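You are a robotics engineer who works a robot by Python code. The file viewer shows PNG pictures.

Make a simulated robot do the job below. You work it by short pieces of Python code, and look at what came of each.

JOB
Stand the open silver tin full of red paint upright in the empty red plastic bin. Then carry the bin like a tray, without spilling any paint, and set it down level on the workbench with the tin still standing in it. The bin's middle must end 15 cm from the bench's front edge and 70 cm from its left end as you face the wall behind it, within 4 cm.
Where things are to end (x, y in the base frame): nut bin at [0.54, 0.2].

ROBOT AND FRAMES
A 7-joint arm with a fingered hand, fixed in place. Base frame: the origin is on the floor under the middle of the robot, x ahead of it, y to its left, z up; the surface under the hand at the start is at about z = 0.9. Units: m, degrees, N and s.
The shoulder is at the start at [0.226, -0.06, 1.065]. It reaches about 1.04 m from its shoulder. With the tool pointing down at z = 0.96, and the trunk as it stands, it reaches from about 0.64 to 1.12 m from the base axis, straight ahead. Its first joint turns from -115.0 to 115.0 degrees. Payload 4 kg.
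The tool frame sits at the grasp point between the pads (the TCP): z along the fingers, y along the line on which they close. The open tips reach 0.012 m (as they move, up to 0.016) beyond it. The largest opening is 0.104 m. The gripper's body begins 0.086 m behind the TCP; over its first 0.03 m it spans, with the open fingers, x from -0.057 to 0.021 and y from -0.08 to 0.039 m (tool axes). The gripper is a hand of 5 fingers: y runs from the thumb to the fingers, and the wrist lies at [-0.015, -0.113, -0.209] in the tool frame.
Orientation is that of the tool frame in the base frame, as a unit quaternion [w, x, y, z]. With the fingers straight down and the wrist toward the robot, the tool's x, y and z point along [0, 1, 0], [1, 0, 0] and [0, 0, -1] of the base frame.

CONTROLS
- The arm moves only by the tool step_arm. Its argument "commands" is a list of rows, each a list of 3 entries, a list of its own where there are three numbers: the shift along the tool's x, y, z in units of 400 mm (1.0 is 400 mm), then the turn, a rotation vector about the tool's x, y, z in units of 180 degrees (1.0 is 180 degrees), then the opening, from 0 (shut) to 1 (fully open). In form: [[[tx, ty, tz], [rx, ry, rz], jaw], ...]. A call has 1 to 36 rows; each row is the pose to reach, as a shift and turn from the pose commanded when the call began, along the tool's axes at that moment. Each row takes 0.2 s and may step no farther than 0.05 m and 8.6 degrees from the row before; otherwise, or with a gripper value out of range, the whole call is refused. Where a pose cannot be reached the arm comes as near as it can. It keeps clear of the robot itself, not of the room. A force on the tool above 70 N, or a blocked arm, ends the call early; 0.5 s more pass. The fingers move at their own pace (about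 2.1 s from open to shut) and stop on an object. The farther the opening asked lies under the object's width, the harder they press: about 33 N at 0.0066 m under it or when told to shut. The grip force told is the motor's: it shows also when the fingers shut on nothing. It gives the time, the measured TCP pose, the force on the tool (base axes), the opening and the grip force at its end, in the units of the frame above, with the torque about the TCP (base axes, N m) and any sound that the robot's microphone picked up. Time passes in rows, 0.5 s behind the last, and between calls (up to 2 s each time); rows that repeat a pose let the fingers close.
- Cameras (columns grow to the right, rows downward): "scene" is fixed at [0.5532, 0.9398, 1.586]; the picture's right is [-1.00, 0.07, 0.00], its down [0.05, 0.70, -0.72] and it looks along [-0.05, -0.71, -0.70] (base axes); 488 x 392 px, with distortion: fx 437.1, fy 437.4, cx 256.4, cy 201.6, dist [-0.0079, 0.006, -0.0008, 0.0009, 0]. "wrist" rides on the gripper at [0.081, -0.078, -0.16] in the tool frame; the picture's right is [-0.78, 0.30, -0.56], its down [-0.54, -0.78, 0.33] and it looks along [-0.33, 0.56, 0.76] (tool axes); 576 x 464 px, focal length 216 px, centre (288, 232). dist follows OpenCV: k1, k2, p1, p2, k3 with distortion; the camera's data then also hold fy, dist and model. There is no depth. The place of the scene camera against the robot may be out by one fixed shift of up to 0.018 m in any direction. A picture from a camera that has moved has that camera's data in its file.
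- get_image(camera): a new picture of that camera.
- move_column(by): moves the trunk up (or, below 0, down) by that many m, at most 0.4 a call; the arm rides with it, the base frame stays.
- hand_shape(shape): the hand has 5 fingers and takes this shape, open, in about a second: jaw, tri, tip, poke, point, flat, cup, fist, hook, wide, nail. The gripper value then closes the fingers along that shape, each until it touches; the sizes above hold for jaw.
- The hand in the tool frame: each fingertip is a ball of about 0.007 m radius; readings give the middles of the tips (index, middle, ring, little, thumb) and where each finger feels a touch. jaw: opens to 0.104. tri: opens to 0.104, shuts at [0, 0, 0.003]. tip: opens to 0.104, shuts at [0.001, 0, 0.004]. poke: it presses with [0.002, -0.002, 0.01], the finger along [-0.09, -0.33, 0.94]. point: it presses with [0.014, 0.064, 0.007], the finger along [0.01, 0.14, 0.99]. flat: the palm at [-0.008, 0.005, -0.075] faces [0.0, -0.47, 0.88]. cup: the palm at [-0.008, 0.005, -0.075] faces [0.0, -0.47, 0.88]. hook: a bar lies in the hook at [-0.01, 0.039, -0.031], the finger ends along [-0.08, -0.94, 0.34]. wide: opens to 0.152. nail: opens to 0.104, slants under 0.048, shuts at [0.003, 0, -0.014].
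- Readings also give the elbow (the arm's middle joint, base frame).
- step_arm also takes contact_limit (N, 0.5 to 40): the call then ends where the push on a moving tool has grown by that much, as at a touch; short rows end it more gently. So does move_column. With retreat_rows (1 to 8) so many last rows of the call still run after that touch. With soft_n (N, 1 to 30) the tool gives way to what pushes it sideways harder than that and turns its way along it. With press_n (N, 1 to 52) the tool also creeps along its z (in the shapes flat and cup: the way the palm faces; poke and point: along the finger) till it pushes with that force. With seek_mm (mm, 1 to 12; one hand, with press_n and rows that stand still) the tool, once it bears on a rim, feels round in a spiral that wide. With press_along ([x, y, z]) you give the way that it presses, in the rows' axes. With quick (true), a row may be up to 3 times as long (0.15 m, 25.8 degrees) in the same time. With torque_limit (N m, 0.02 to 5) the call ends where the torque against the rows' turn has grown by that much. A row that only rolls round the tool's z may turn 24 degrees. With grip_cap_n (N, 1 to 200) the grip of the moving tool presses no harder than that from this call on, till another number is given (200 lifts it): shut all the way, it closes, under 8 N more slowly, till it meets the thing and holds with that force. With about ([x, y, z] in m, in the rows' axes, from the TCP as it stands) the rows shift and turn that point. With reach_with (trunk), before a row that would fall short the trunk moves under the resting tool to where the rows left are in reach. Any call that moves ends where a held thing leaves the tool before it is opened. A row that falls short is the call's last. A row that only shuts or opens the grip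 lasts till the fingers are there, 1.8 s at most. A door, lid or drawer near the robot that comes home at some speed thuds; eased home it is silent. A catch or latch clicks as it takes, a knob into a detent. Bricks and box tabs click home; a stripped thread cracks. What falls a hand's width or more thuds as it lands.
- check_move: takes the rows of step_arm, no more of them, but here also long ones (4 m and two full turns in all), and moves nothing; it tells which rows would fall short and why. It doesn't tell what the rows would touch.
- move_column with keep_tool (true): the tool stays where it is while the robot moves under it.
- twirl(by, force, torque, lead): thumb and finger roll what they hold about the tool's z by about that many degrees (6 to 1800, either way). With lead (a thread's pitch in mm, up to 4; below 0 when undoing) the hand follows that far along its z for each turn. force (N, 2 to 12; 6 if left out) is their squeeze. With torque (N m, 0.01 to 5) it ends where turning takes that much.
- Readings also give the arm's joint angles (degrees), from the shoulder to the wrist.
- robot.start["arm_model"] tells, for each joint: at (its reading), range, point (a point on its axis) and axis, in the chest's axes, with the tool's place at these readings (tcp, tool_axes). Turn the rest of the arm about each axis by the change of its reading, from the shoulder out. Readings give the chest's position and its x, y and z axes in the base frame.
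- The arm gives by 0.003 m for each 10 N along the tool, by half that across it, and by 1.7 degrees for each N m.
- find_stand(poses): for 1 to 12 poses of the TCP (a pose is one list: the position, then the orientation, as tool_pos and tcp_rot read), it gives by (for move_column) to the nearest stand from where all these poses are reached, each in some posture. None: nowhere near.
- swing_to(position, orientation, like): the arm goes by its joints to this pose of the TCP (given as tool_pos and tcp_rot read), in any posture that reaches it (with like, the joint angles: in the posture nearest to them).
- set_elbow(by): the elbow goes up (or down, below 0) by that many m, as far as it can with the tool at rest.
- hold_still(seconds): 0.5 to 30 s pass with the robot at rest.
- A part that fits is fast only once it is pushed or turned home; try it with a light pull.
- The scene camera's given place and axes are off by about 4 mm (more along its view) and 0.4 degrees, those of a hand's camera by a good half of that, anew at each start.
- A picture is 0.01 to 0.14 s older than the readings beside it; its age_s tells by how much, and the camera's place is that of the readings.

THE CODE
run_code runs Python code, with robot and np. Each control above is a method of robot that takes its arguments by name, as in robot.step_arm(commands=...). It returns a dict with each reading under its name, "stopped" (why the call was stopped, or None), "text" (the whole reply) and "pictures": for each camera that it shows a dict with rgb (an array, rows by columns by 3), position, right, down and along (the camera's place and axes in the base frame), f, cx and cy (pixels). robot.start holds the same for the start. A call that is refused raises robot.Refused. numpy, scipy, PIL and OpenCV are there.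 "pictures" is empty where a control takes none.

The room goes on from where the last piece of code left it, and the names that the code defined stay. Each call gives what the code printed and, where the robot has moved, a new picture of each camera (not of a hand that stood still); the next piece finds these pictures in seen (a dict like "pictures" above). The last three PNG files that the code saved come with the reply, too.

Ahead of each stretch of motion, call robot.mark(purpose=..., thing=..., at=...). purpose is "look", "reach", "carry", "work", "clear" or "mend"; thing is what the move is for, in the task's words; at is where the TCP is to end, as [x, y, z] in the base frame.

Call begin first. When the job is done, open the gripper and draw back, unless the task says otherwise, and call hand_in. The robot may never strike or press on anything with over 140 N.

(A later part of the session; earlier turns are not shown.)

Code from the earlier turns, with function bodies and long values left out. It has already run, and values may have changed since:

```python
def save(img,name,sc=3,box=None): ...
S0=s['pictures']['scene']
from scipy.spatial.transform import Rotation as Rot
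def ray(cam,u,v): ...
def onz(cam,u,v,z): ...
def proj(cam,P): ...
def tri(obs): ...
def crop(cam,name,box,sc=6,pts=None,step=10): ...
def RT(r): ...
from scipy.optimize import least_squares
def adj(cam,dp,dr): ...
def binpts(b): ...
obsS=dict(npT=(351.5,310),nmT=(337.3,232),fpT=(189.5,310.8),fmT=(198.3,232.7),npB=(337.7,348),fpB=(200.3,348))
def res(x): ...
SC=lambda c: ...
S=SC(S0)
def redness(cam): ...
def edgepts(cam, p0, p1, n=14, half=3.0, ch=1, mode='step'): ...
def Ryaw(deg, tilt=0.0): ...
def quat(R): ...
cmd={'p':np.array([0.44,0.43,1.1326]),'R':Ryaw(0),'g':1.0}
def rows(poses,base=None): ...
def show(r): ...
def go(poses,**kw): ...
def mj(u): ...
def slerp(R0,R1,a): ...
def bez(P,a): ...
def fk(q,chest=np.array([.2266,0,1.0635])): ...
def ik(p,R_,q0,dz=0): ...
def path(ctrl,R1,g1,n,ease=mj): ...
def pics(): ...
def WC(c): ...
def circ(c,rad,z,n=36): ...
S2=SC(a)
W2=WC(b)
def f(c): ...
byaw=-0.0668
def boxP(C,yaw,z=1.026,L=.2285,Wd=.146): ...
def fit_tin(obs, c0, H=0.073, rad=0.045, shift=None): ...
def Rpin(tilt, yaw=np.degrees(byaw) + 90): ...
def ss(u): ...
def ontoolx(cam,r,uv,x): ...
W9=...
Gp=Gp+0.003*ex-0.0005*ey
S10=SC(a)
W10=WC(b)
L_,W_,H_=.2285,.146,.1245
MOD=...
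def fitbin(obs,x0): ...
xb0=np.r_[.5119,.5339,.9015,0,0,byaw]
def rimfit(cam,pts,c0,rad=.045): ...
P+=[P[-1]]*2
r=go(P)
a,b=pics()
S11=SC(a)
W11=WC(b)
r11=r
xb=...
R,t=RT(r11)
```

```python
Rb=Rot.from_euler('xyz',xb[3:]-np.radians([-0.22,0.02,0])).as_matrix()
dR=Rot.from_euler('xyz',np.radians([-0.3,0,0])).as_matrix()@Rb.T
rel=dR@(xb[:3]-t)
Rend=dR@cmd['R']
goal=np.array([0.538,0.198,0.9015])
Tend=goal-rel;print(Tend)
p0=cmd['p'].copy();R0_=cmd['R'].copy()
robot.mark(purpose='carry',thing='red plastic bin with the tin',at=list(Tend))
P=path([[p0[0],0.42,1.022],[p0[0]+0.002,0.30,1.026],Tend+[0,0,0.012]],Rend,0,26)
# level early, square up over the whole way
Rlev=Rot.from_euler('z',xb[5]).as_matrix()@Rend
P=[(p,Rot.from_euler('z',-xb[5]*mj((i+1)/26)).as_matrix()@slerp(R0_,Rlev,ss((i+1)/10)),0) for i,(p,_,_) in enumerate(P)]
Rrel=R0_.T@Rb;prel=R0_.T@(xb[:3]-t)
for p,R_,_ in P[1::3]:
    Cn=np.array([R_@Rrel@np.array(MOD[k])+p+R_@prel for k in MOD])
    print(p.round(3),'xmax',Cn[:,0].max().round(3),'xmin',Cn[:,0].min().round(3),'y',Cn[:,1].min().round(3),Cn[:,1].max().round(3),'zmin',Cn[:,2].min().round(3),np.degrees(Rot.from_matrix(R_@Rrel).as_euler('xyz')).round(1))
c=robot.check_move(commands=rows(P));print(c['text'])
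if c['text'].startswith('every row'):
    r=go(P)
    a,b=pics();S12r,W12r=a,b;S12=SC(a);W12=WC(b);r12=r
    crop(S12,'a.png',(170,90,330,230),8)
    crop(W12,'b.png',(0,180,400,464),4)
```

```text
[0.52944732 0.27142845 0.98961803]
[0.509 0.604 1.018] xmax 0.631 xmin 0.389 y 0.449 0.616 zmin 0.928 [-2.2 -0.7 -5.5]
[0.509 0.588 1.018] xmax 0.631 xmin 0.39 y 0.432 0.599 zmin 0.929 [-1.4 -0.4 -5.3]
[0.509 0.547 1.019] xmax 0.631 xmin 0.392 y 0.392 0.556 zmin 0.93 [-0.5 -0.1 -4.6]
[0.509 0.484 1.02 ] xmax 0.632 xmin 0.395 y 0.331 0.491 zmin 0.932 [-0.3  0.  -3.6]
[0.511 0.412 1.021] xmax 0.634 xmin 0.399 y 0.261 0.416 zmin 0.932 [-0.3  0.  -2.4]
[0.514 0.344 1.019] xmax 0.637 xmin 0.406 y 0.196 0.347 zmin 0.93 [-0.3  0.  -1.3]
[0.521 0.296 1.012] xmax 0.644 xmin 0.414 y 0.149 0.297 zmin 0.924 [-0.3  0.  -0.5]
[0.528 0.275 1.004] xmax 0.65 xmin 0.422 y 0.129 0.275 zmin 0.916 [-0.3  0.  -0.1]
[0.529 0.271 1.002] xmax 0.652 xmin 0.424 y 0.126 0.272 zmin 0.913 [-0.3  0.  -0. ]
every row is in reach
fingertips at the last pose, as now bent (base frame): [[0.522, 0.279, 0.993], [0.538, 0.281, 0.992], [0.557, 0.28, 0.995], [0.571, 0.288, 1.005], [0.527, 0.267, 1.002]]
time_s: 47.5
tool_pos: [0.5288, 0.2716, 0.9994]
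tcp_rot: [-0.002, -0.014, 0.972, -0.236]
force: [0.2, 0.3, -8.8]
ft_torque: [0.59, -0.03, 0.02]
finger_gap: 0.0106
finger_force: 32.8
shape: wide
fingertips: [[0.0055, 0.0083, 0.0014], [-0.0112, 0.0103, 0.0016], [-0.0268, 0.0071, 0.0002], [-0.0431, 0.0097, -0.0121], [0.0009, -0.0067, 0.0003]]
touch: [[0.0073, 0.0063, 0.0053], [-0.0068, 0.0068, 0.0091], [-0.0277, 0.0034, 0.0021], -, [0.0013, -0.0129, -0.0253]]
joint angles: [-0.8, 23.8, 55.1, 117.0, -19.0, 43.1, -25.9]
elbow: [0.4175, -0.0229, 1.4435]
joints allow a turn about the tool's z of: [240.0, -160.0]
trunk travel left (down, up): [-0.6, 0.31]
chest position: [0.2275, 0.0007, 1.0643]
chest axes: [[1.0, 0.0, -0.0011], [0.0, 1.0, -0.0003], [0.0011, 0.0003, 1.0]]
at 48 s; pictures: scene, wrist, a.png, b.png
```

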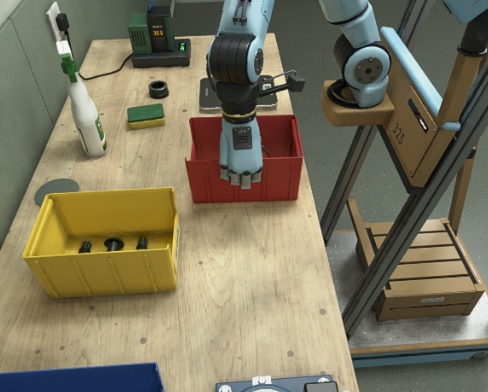

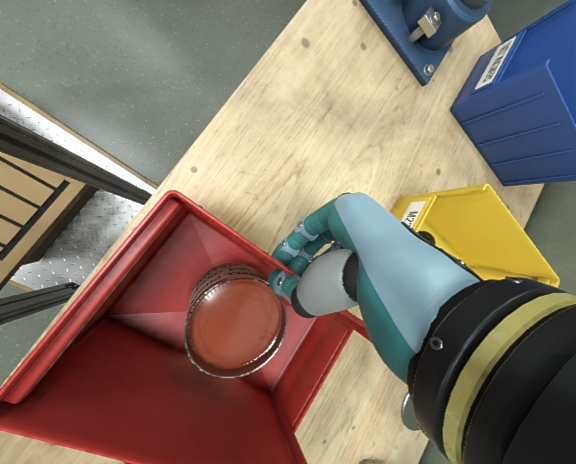

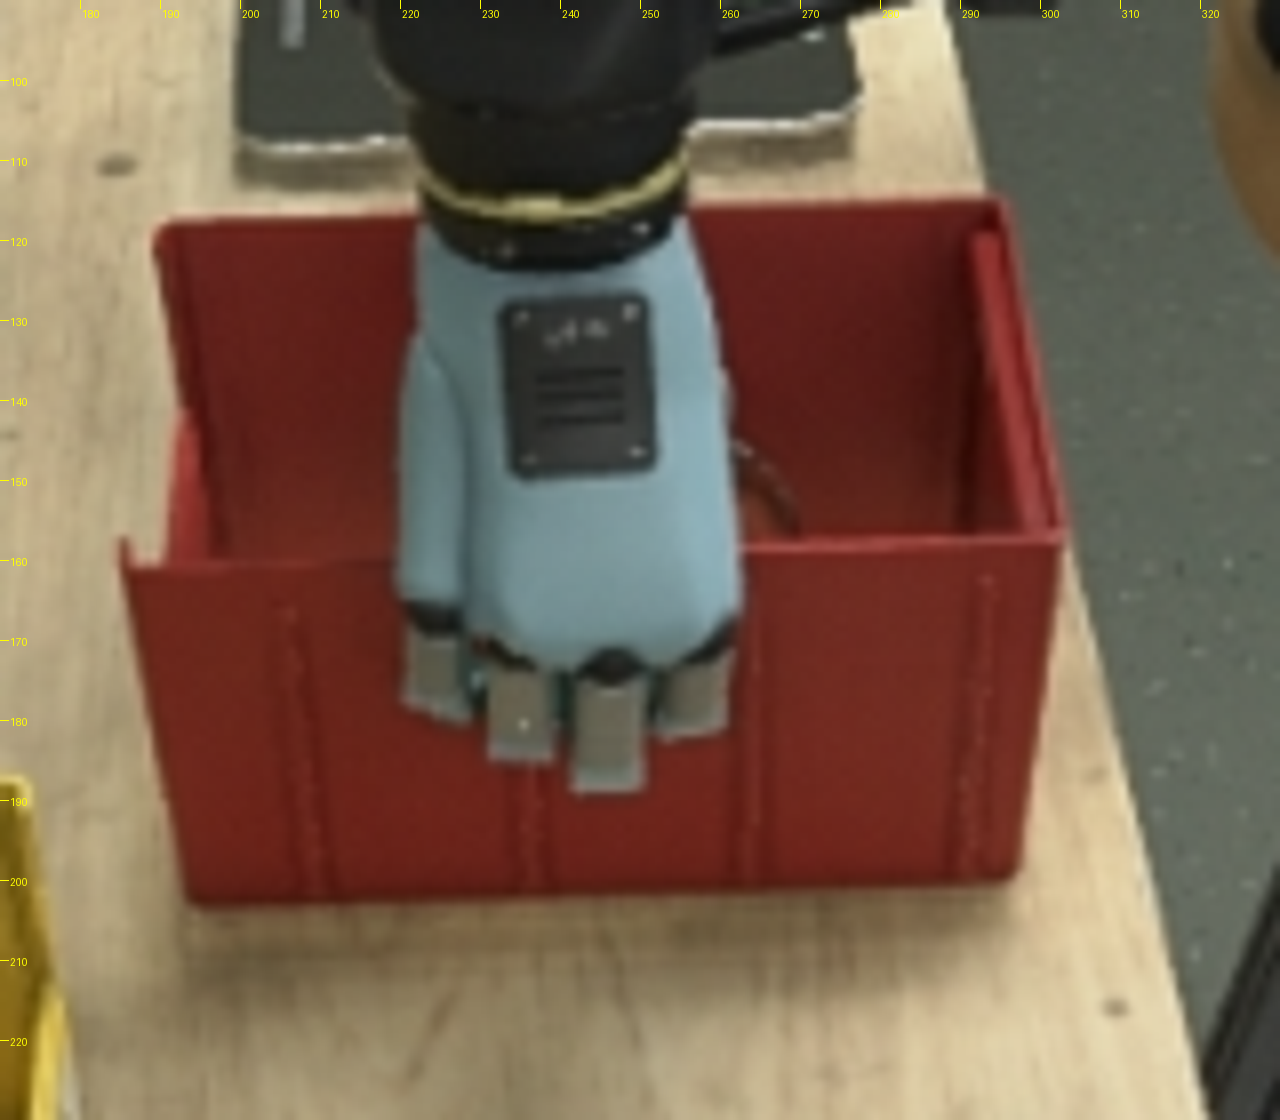

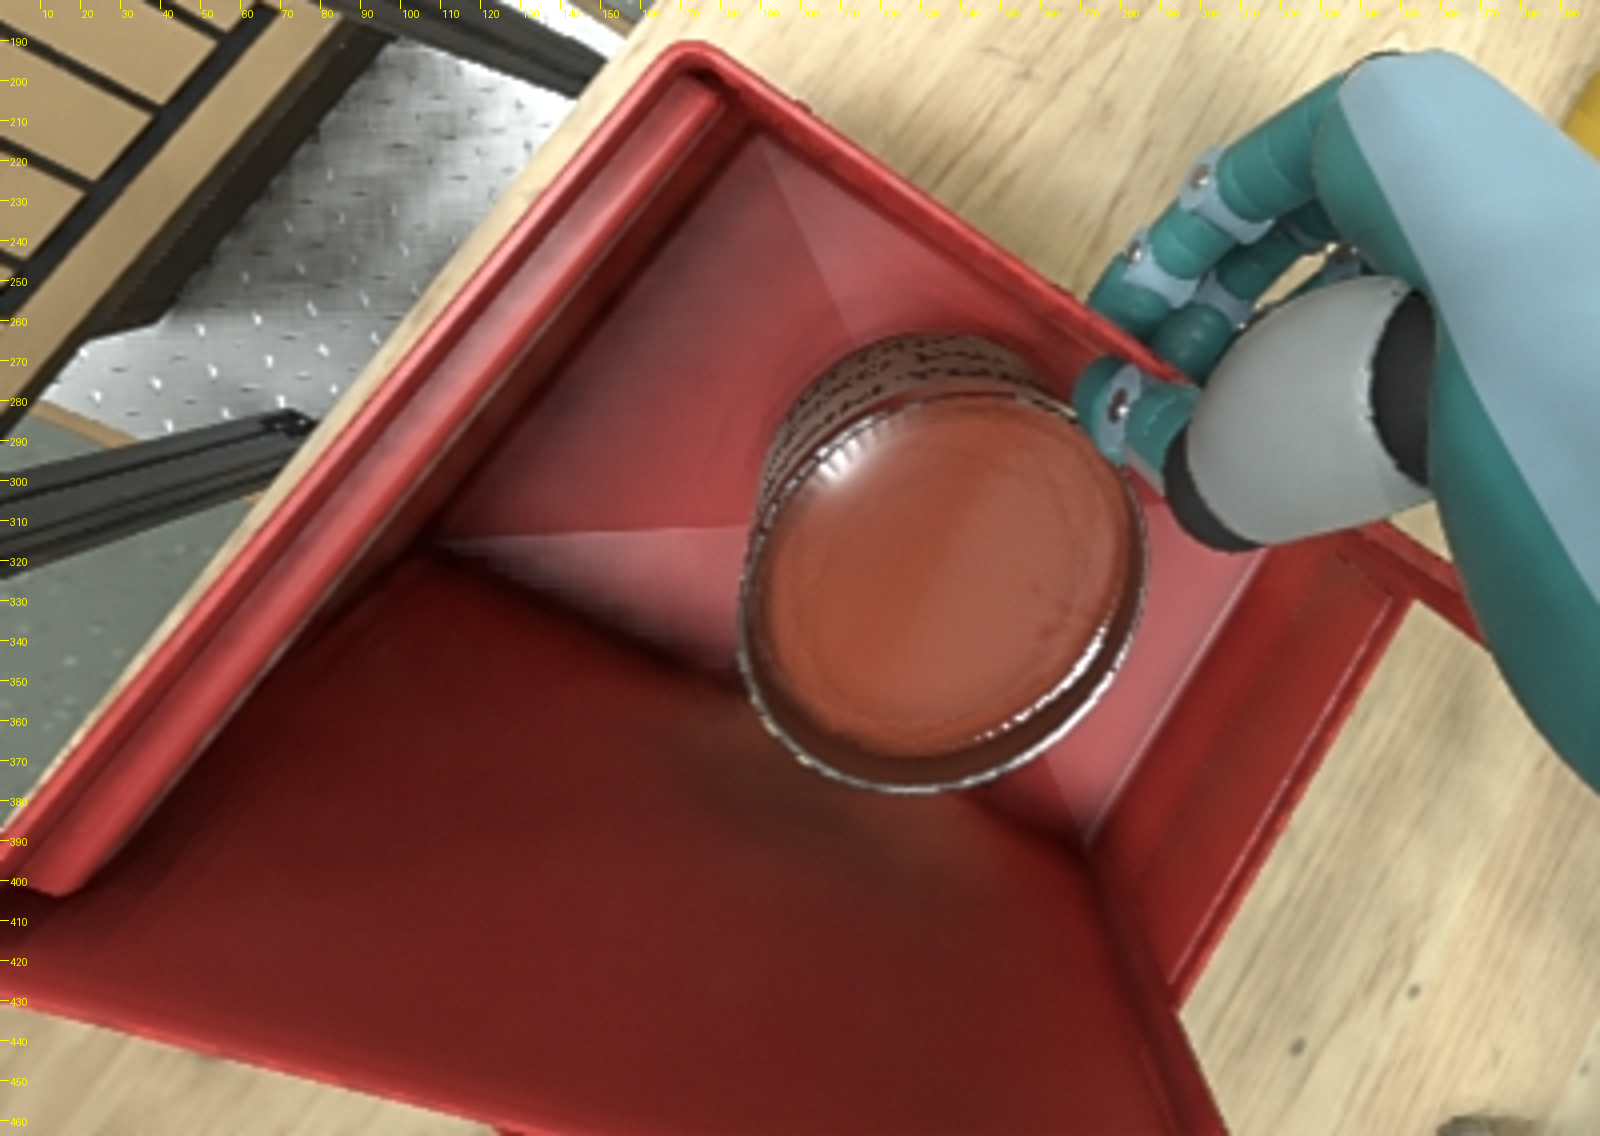

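```python
xb=fitbin([(S12,k,uv) for k,uv in dict(npT=(303.7,157.5),fpT=(185,161.5),nmT=(295.7,114.4),fmT=(189.3,118),npB=(297.5,200.3),fpB=(193.3,203.5)).items()],np.r_[.538,.198,.91,0,0,0])
p0=cmd['p'].copy()
P=path([[p0[0],p0[1],0.9890]],cmd['R'],0,9,ease=ss);P+=[P[-1]]*2
r=go(P,contact_limit=16)
a,b=pics();S13,W13=SC(a),WC(b)
crop(S13,'a.png',(170,90,330,230),8)
```

```text
pos [0.5344 0.2024 0.9104] roll,pitch,yaw [-1.02  0.01 -1.39] rms 0.33
time_s: 49.9
tool_pos: [0.5285, 0.2729, 0.9914]
tcp_rot: [-0.001, -0.014, 0.971, -0.237]
force: [-0.4, 0.4, 2.5]
mean force: [0.17, -0.21, 1.85]
ft_torque: [0.62, -0.05, 0.03]
finger_gap: 0.0108
finger_force: 33.3
shape: wide
fingertips: [[0.0069, 0.0081, 0.0023], [-0.0108, 0.0093, 0.0011], [-0.0268, 0.0071, 0.0002], [-0.0431, 0.0097, -0.0121], [0.0009, -0.0067, 0.0003]]
touch: [[0.0076, 0.004, 0.0051], [-0.013, 0.0049, 0.0078], [-0.027, 0.002, 0.0022], -, [0.0009, -0.002, -0.0021]]
joint angles: [-1.9, 24.6, 54.0, 117.3, -20.1, 42.0, -25.0]
elbow: [0.4194, -0.0215, 1.4396]
joints allow a turn about the tool's z of: [240.0, -160.0]
trunk travel left (down, up): [-0.6, 0.31]
chest position: [0.2267, -0.0008, 1.064]
chest axes: [[1.0, 0.0, -0.0008], [0.0, 1.0, -0.0001], [0.0008, 0.0001, 1.0]]
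at 50 s; pictures: scene, wrist, a.png
```

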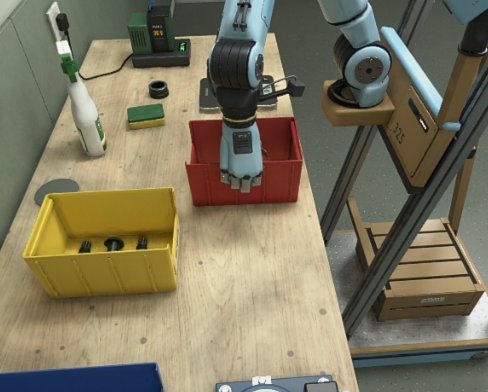

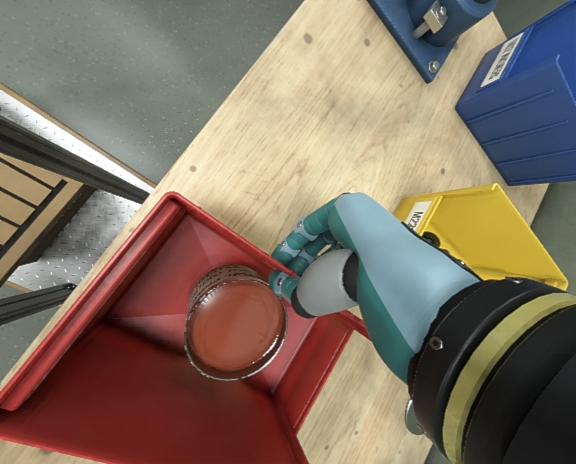

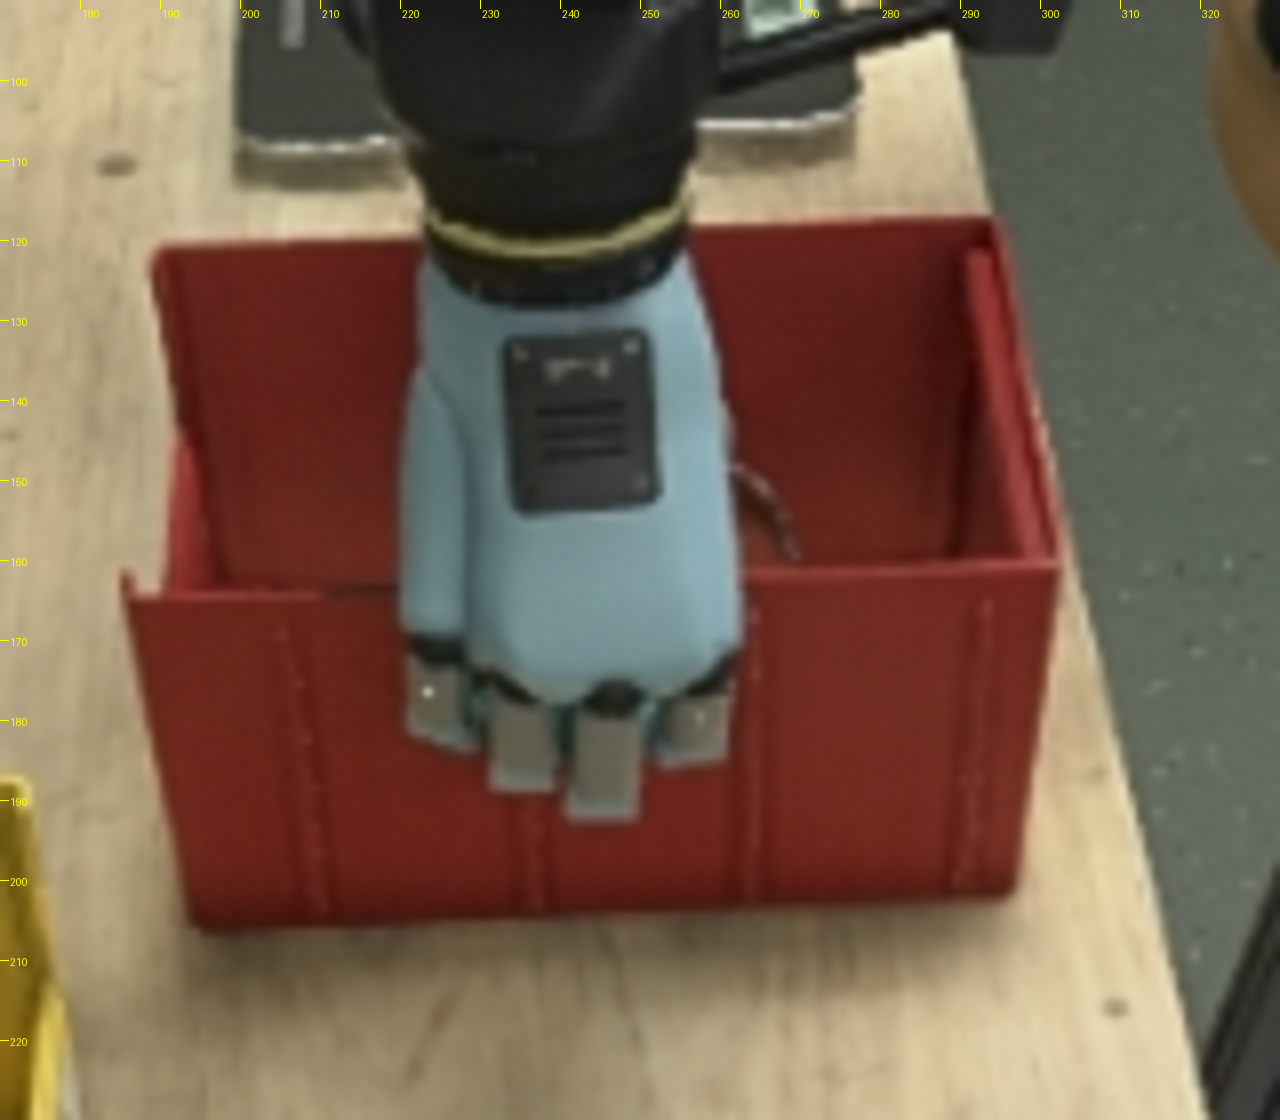

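```python
xb=fitbin([(S13,k,uv) for k,uv in dict(npT=(303.3,161),fpT=(185.4,165.2),nmT=(295,116.6),fmT=(189,120.5),npB=(297.3,202.4),fpB=(193.5,206.7)).items()],np.r_[.538,.198,.91,0,0,0])
piv=np.array([0.53,0.2675,0.9015]);p0=cmd['p'].copy();R0_=cmd['R'].copy();P=[]
for i in range(1,7):
    Rr=Rot.from_euler('x',2.8*ss(i/6),degrees=True).as_matrix()
    P.append((piv+Rr@(p0-piv),Rr@R0_,0))
P+=[P[-1]]*2
r=go(P)
a,b=pics();S14,W14=SC(a),WC(b)
crop(S14,'a.png',(170,90,330,230),8)
```

```text
pos [0.5351 0.2032 0.9047] roll,pitch,yaw [-1.91 -0.01 -0.94] rms 0.2
time_s: 51.6
tool_pos: [0.5291, 0.2706, 0.9921]
tcp_rot: [-0.001, -0.016, 0.976, -0.217]
force: [0.9, 3.8, 5.2]
mean force: [0.42, 4.01, 4.21]
ft_torque: [0.39, -0.03, -0.02]
finger_gap: 0.0108
finger_force: 33.0
shape: wide
fingertips: [[0.0069, 0.0081, 0.0023], [-0.0108, 0.0093, 0.0011], [-0.0268, 0.0071, 0.0002], [-0.0431, 0.0097, -0.0121], [0.0009, -0.0067, 0.0003]]
touch: [[0.0068, 0.0053, 0.0049], [-0.0108, 0.0047, 0.008], [-0.0268, 0.0021, 0.0018], -, [0.0008, -0.0021, -0.0015]]
joint angles: [1.1, 23.9, 55.9, 119.0, -18.4, 39.3, -27.4]
elbow: [0.4218, -0.0309, 1.442]
joints allow a turn about the tool's z of: [250.0, -170.0]
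trunk travel left (down, up): [-0.6, 0.31]
chest position: [0.2267, -0.0006, 1.064]
chest axes: [[1.0, 0.0, -0.0008], [0.0, 1.0, -0.0003], [0.0008, 0.0003, 1.0]]
at 52 s; pictures: scene, wrist, a.png
```

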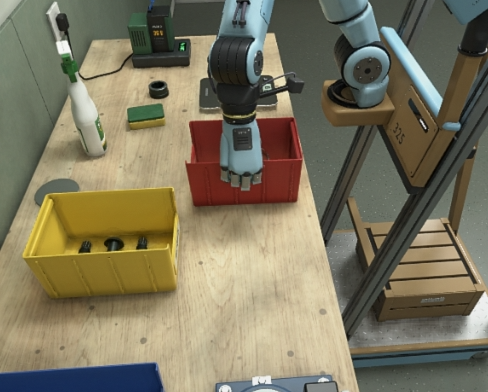

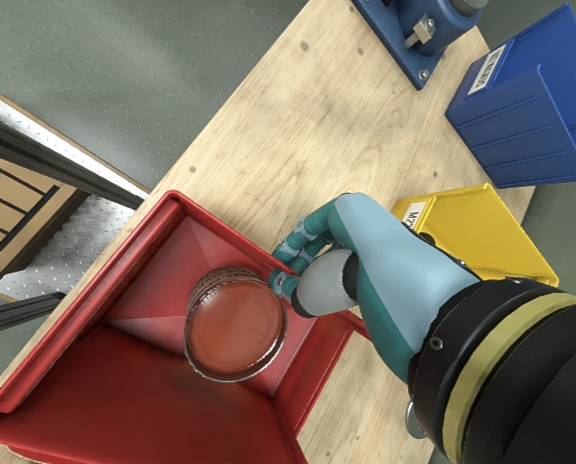

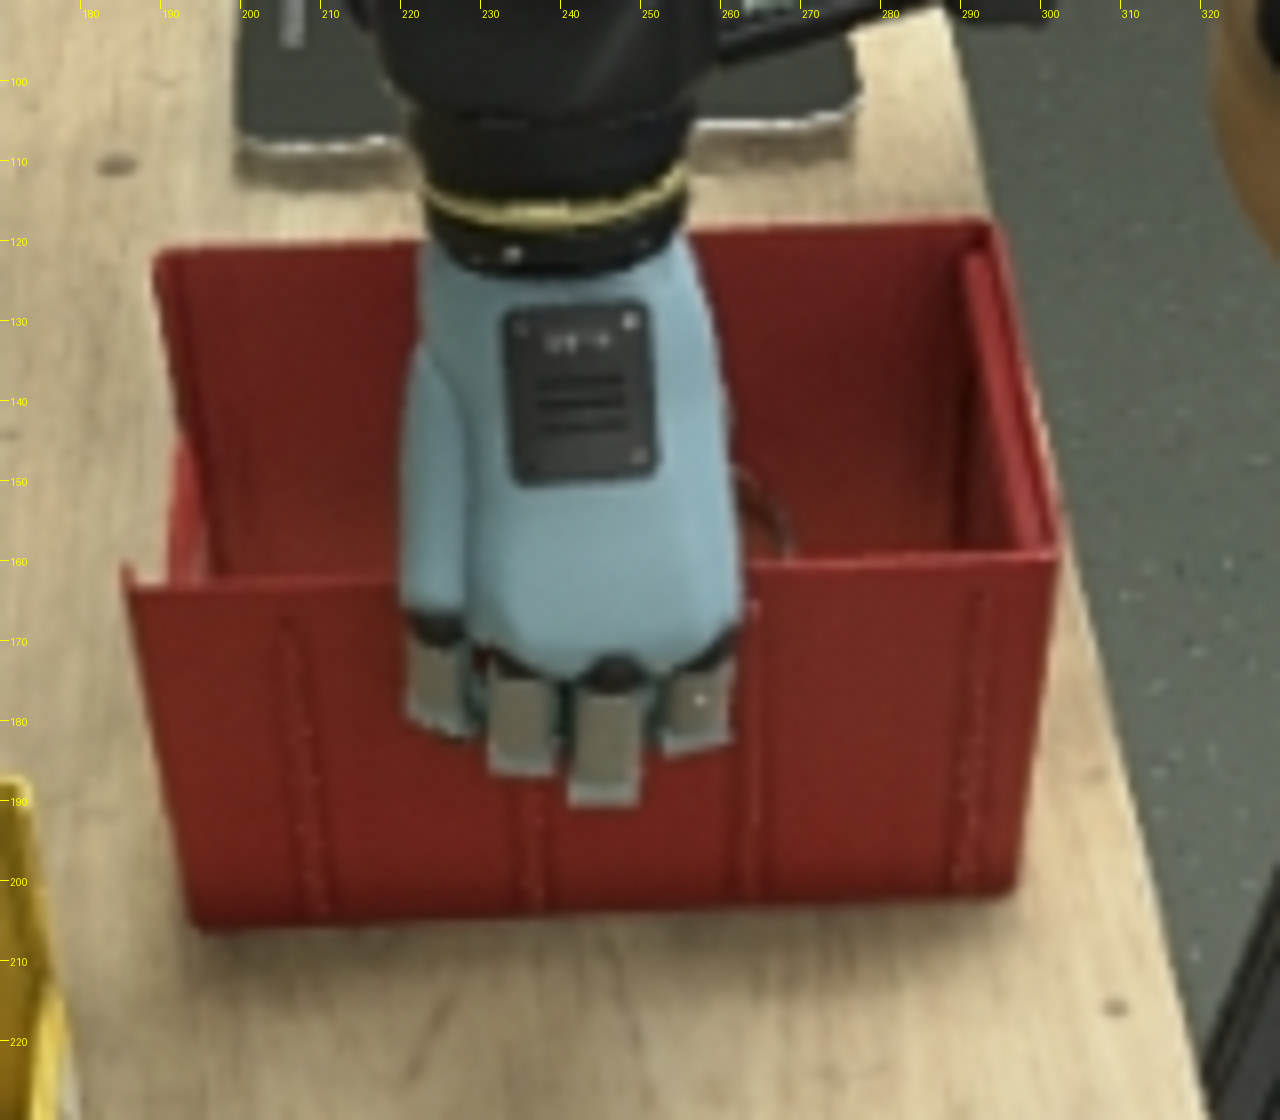

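```python
R,t=RT(r);R0_=cmd['R'].copy();pr=np.array([cmd['p'][0],0.2708,0.9915])
Out=np.array([0.52,0.36,1.15])
robot.mark(purpose='clear',thing='red plastic bin',at=list(Out))
P=[(pr,R0_,w/0.152) for w in(0,0.004,0.008,0.012,0.017,0.023,0.030,0.030)]
C=[pr,pr+[0,0,0.11],Out];N=13
for i in range(1,N+1):
    e=ss(i/N);p=bez(C,e)
    # straight up until the tips are over the rim
    k=ss((p[2]-1.06)/(Out[2]-1.06));p=np.r_[pr[:2]+(Out[:2]-pr[:2])*k,p[2]]
    w=0.030+0.012*max(0,i-6)
    P.append((p,slerp(R0_,Rpin(15,90),ss((i-5)/(N-5))),w/0.152))
for p,_,gg in P[8:]:print(p.round(3),round(gg*.152,3))
c=robot.check_move(commands=rows(P));print(c['text'])
if c['text'].startswith('every row'):
    r=go(P)
    a,b=pics();S15,W15=SC(a),WC(b)
    crop(S15,'a.png',(170,90,330,230),8)
    save(b['rgb'],'b.png',2.5)
```

```text
[0.529 0.271 0.995] 0.03
[0.529 0.271 1.005] 0.03
[0.529 0.271 1.02 ] 0.03
[0.529 0.271 1.038] 0.03
[0.529 0.271 1.057] 0.03
[0.529 0.279 1.077] 0.03
[0.526 0.301 1.095] 0.042
[0.524 0.325 1.111] 0.054
[0.522 0.343 1.125] 0.066
[0.521 0.354 1.136] 0.078
[0.52  0.359 1.144] 0.09
[0.52  0.36  1.148] 0.102
[0.52 0.36 1.15] 0.114
every row is in reach
fingertips at the last pose, as now bent (base frame): [[0.512, 0.367, 1.144], [0.53, 0.369, 1.145], [0.546, 0.367, 1.146], [0.562, 0.373, 1.157], [0.518, 0.354, 1.149]]
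time_s: 57.9
tool_pos: [0.518, 0.3619, 1.1476]
tcp_rot: [0.004, 0.001, 0.992, -0.126]
force: [1.0, 0.3, -0.4]
ft_torque: [-0.01, -0.02, -0.01]
finger_gap: 0.1149
finger_force: 0.0
shape: wide
fingertips: [[0.0064, 0.0633, 0.0002], [-0.0113, 0.0635, 0.0007], [-0.0279, 0.0648, -0.0032], [-0.0419, 0.0577, -0.0203], [0.0003, -0.0653, -0.0013]]
joint angles: [3.2, 18.3, 65.8, 101.6, -7.3, 51.0, -27.8]
elbow: [0.3772, -0.0292, 1.4637]
joints allow a turn about the tool's z of: [170.0, -100.0]
trunk travel left (down, up): [-0.6, 0.31]
chest position: [0.2266, -0.0007, 1.0643]
chest axes: [[1.0, 0.0, -0.0008], [0.0, 1.0, -0.0002], [0.0008, 0.0002, 1.0]]
at 58 s; pictures: scene, wrist, a.png, b.png
```

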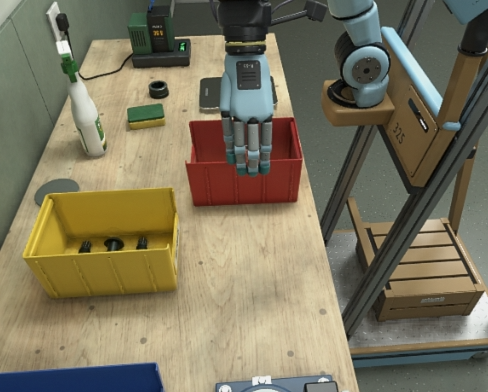

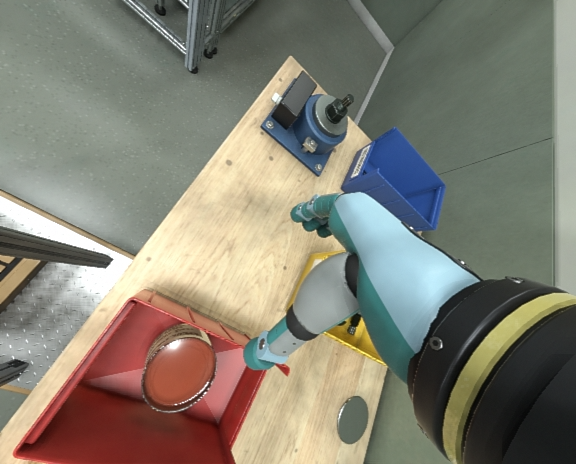

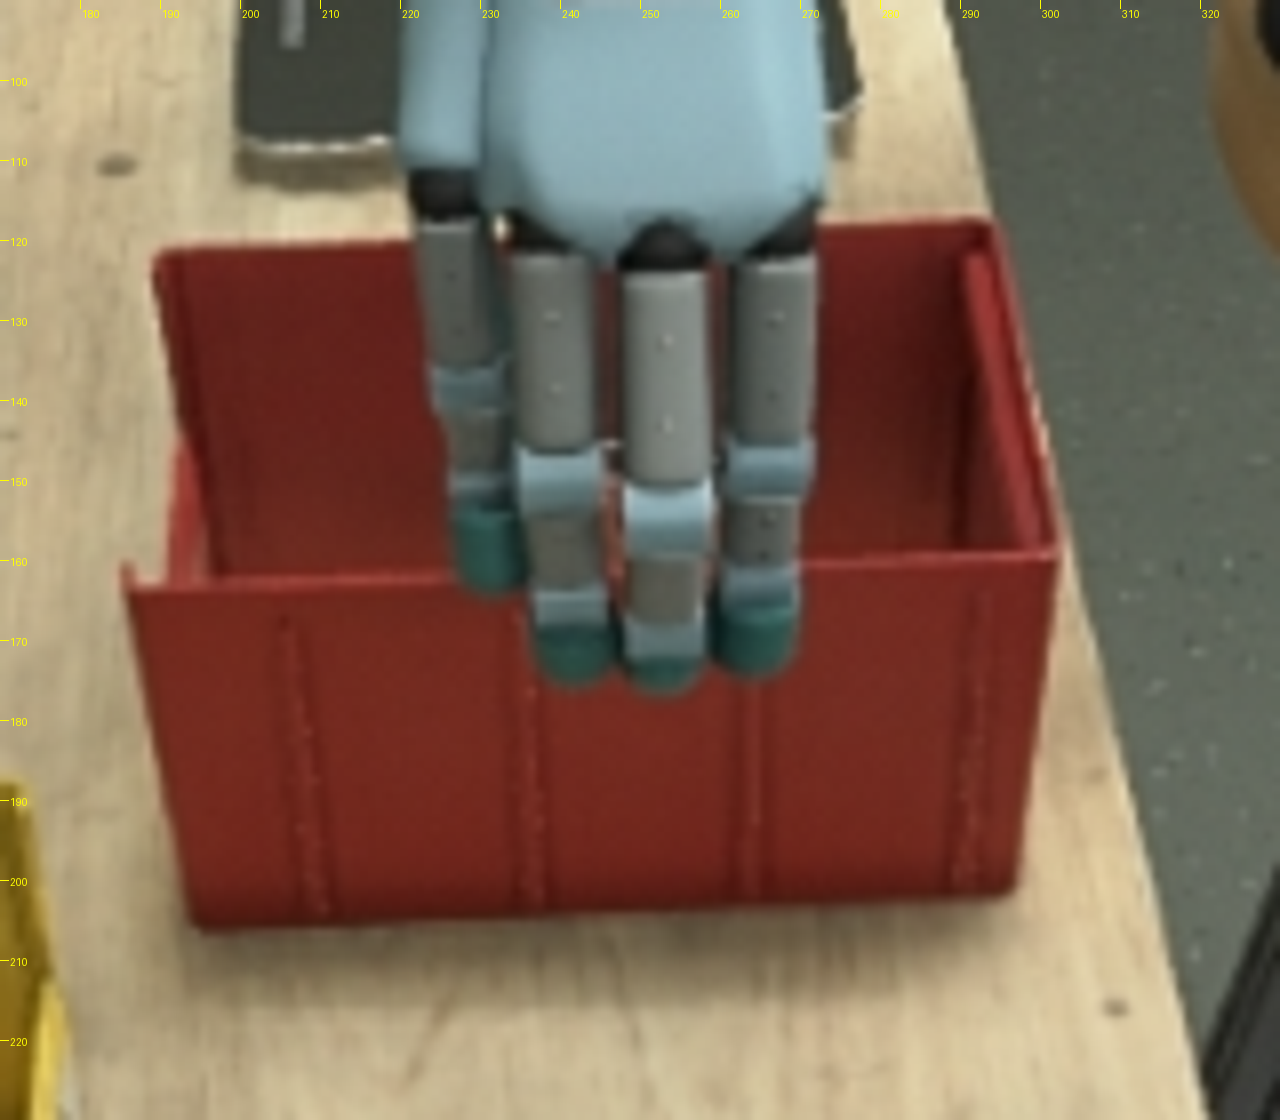

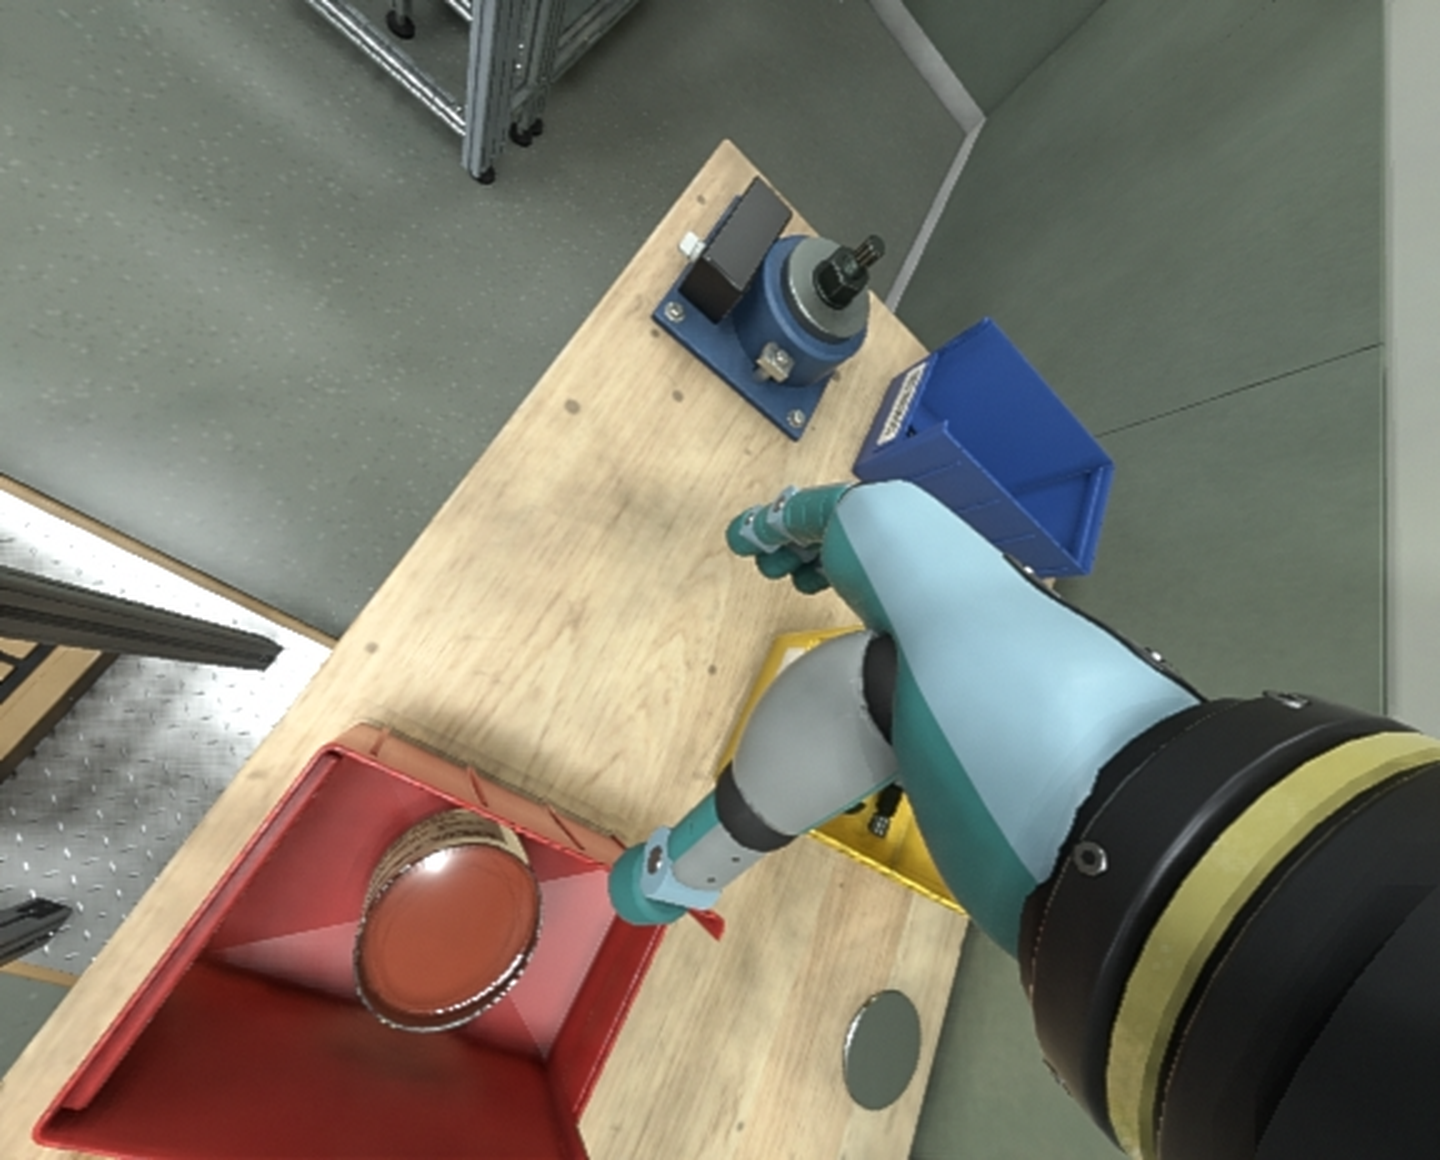

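```python
xb=fitbin([(S15,k,uv) for k,uv in dict(npT=(303,159.7),fpT=(185.5,164.2),nmT=(294.3,116.7),fmT=(189.2,121),npB=(297.3,202.3),fpB=(193.5,206.6)).items()],np.r_[.538,.198,.91,0,0,0])
xw=np.mean([onz(W15,*uv,1.026) for uv in [(12,456),(289.5,368)]],0)
cor=onz(W15,290.5,55.5,.9015);edge=[onz(W15,*uv,.9015) for uv in [(134,257),(30,394)]]
print('wrist centre',xw.round(3),'bench corner',cor.round(3),'edge',np.round(edge,3))
print('from front',round(xb[0]-.386,3),round(xw[0]-np.mean(edge,0)[0],3),'from left',round(cor[1]-xb[1],3),round(cor[1]-xw[1],3))
d=np.abs(np.asarray(S15['rgb']).astype(int)-np.asarray(S0['rgb']).astype(int)).max(2)
save(np.hstack([np.asarray(S0['rgb']),np.asarray(S15['rgb']),np.repeat(np.clip(d*3,0,255)[...,None],3,2)]),'a.png',1.3)
```

```text
pos [0.5352 0.2023 0.9029] roll,pitch,yaw [-0.61  0.06 -0.8 ] rms 0.16
wrist centre [0.535 0.201 1.026] bench corner [0.389 0.892 0.902] edge [[0.386 0.308 0.902]
 [0.387 0.11  0.902]]
from front 0.149 0.148 from left 0.69 0.692
at 58 s; pictures: a.png
```

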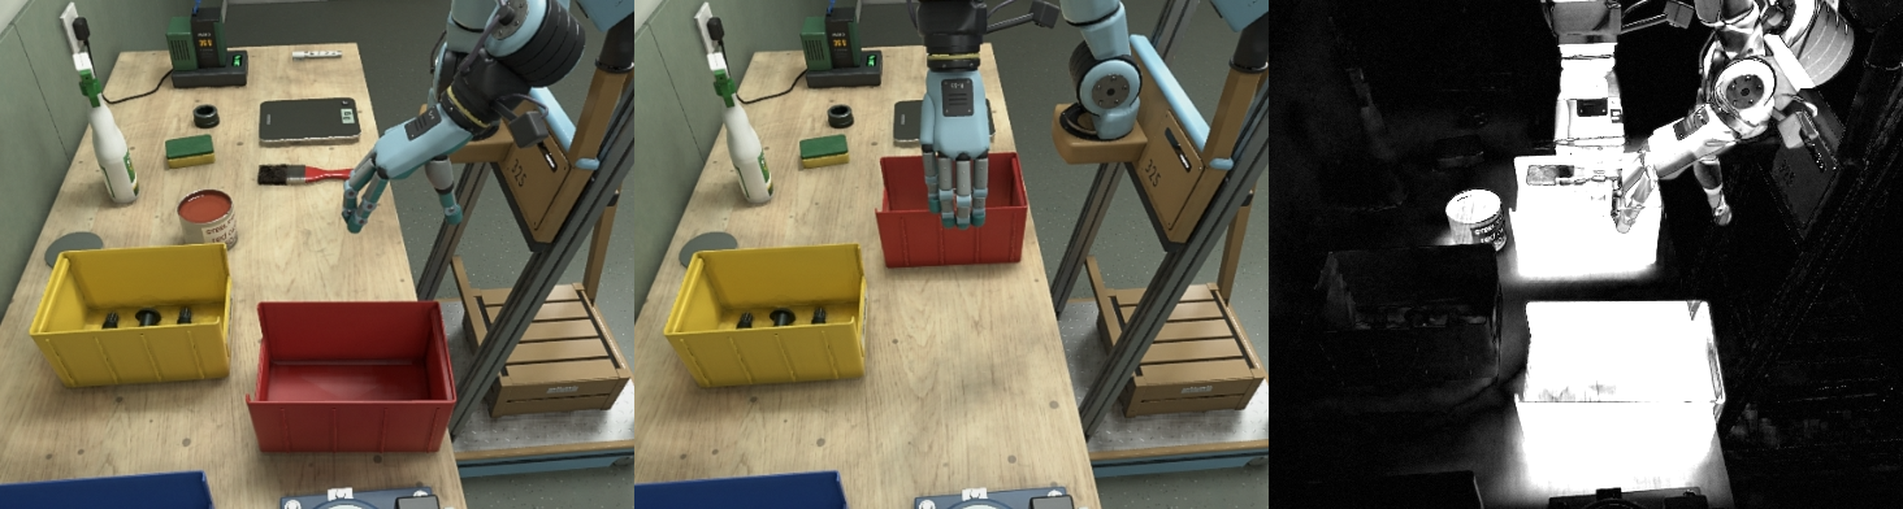

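Request:
hand_in()

```text
Handed in.
```

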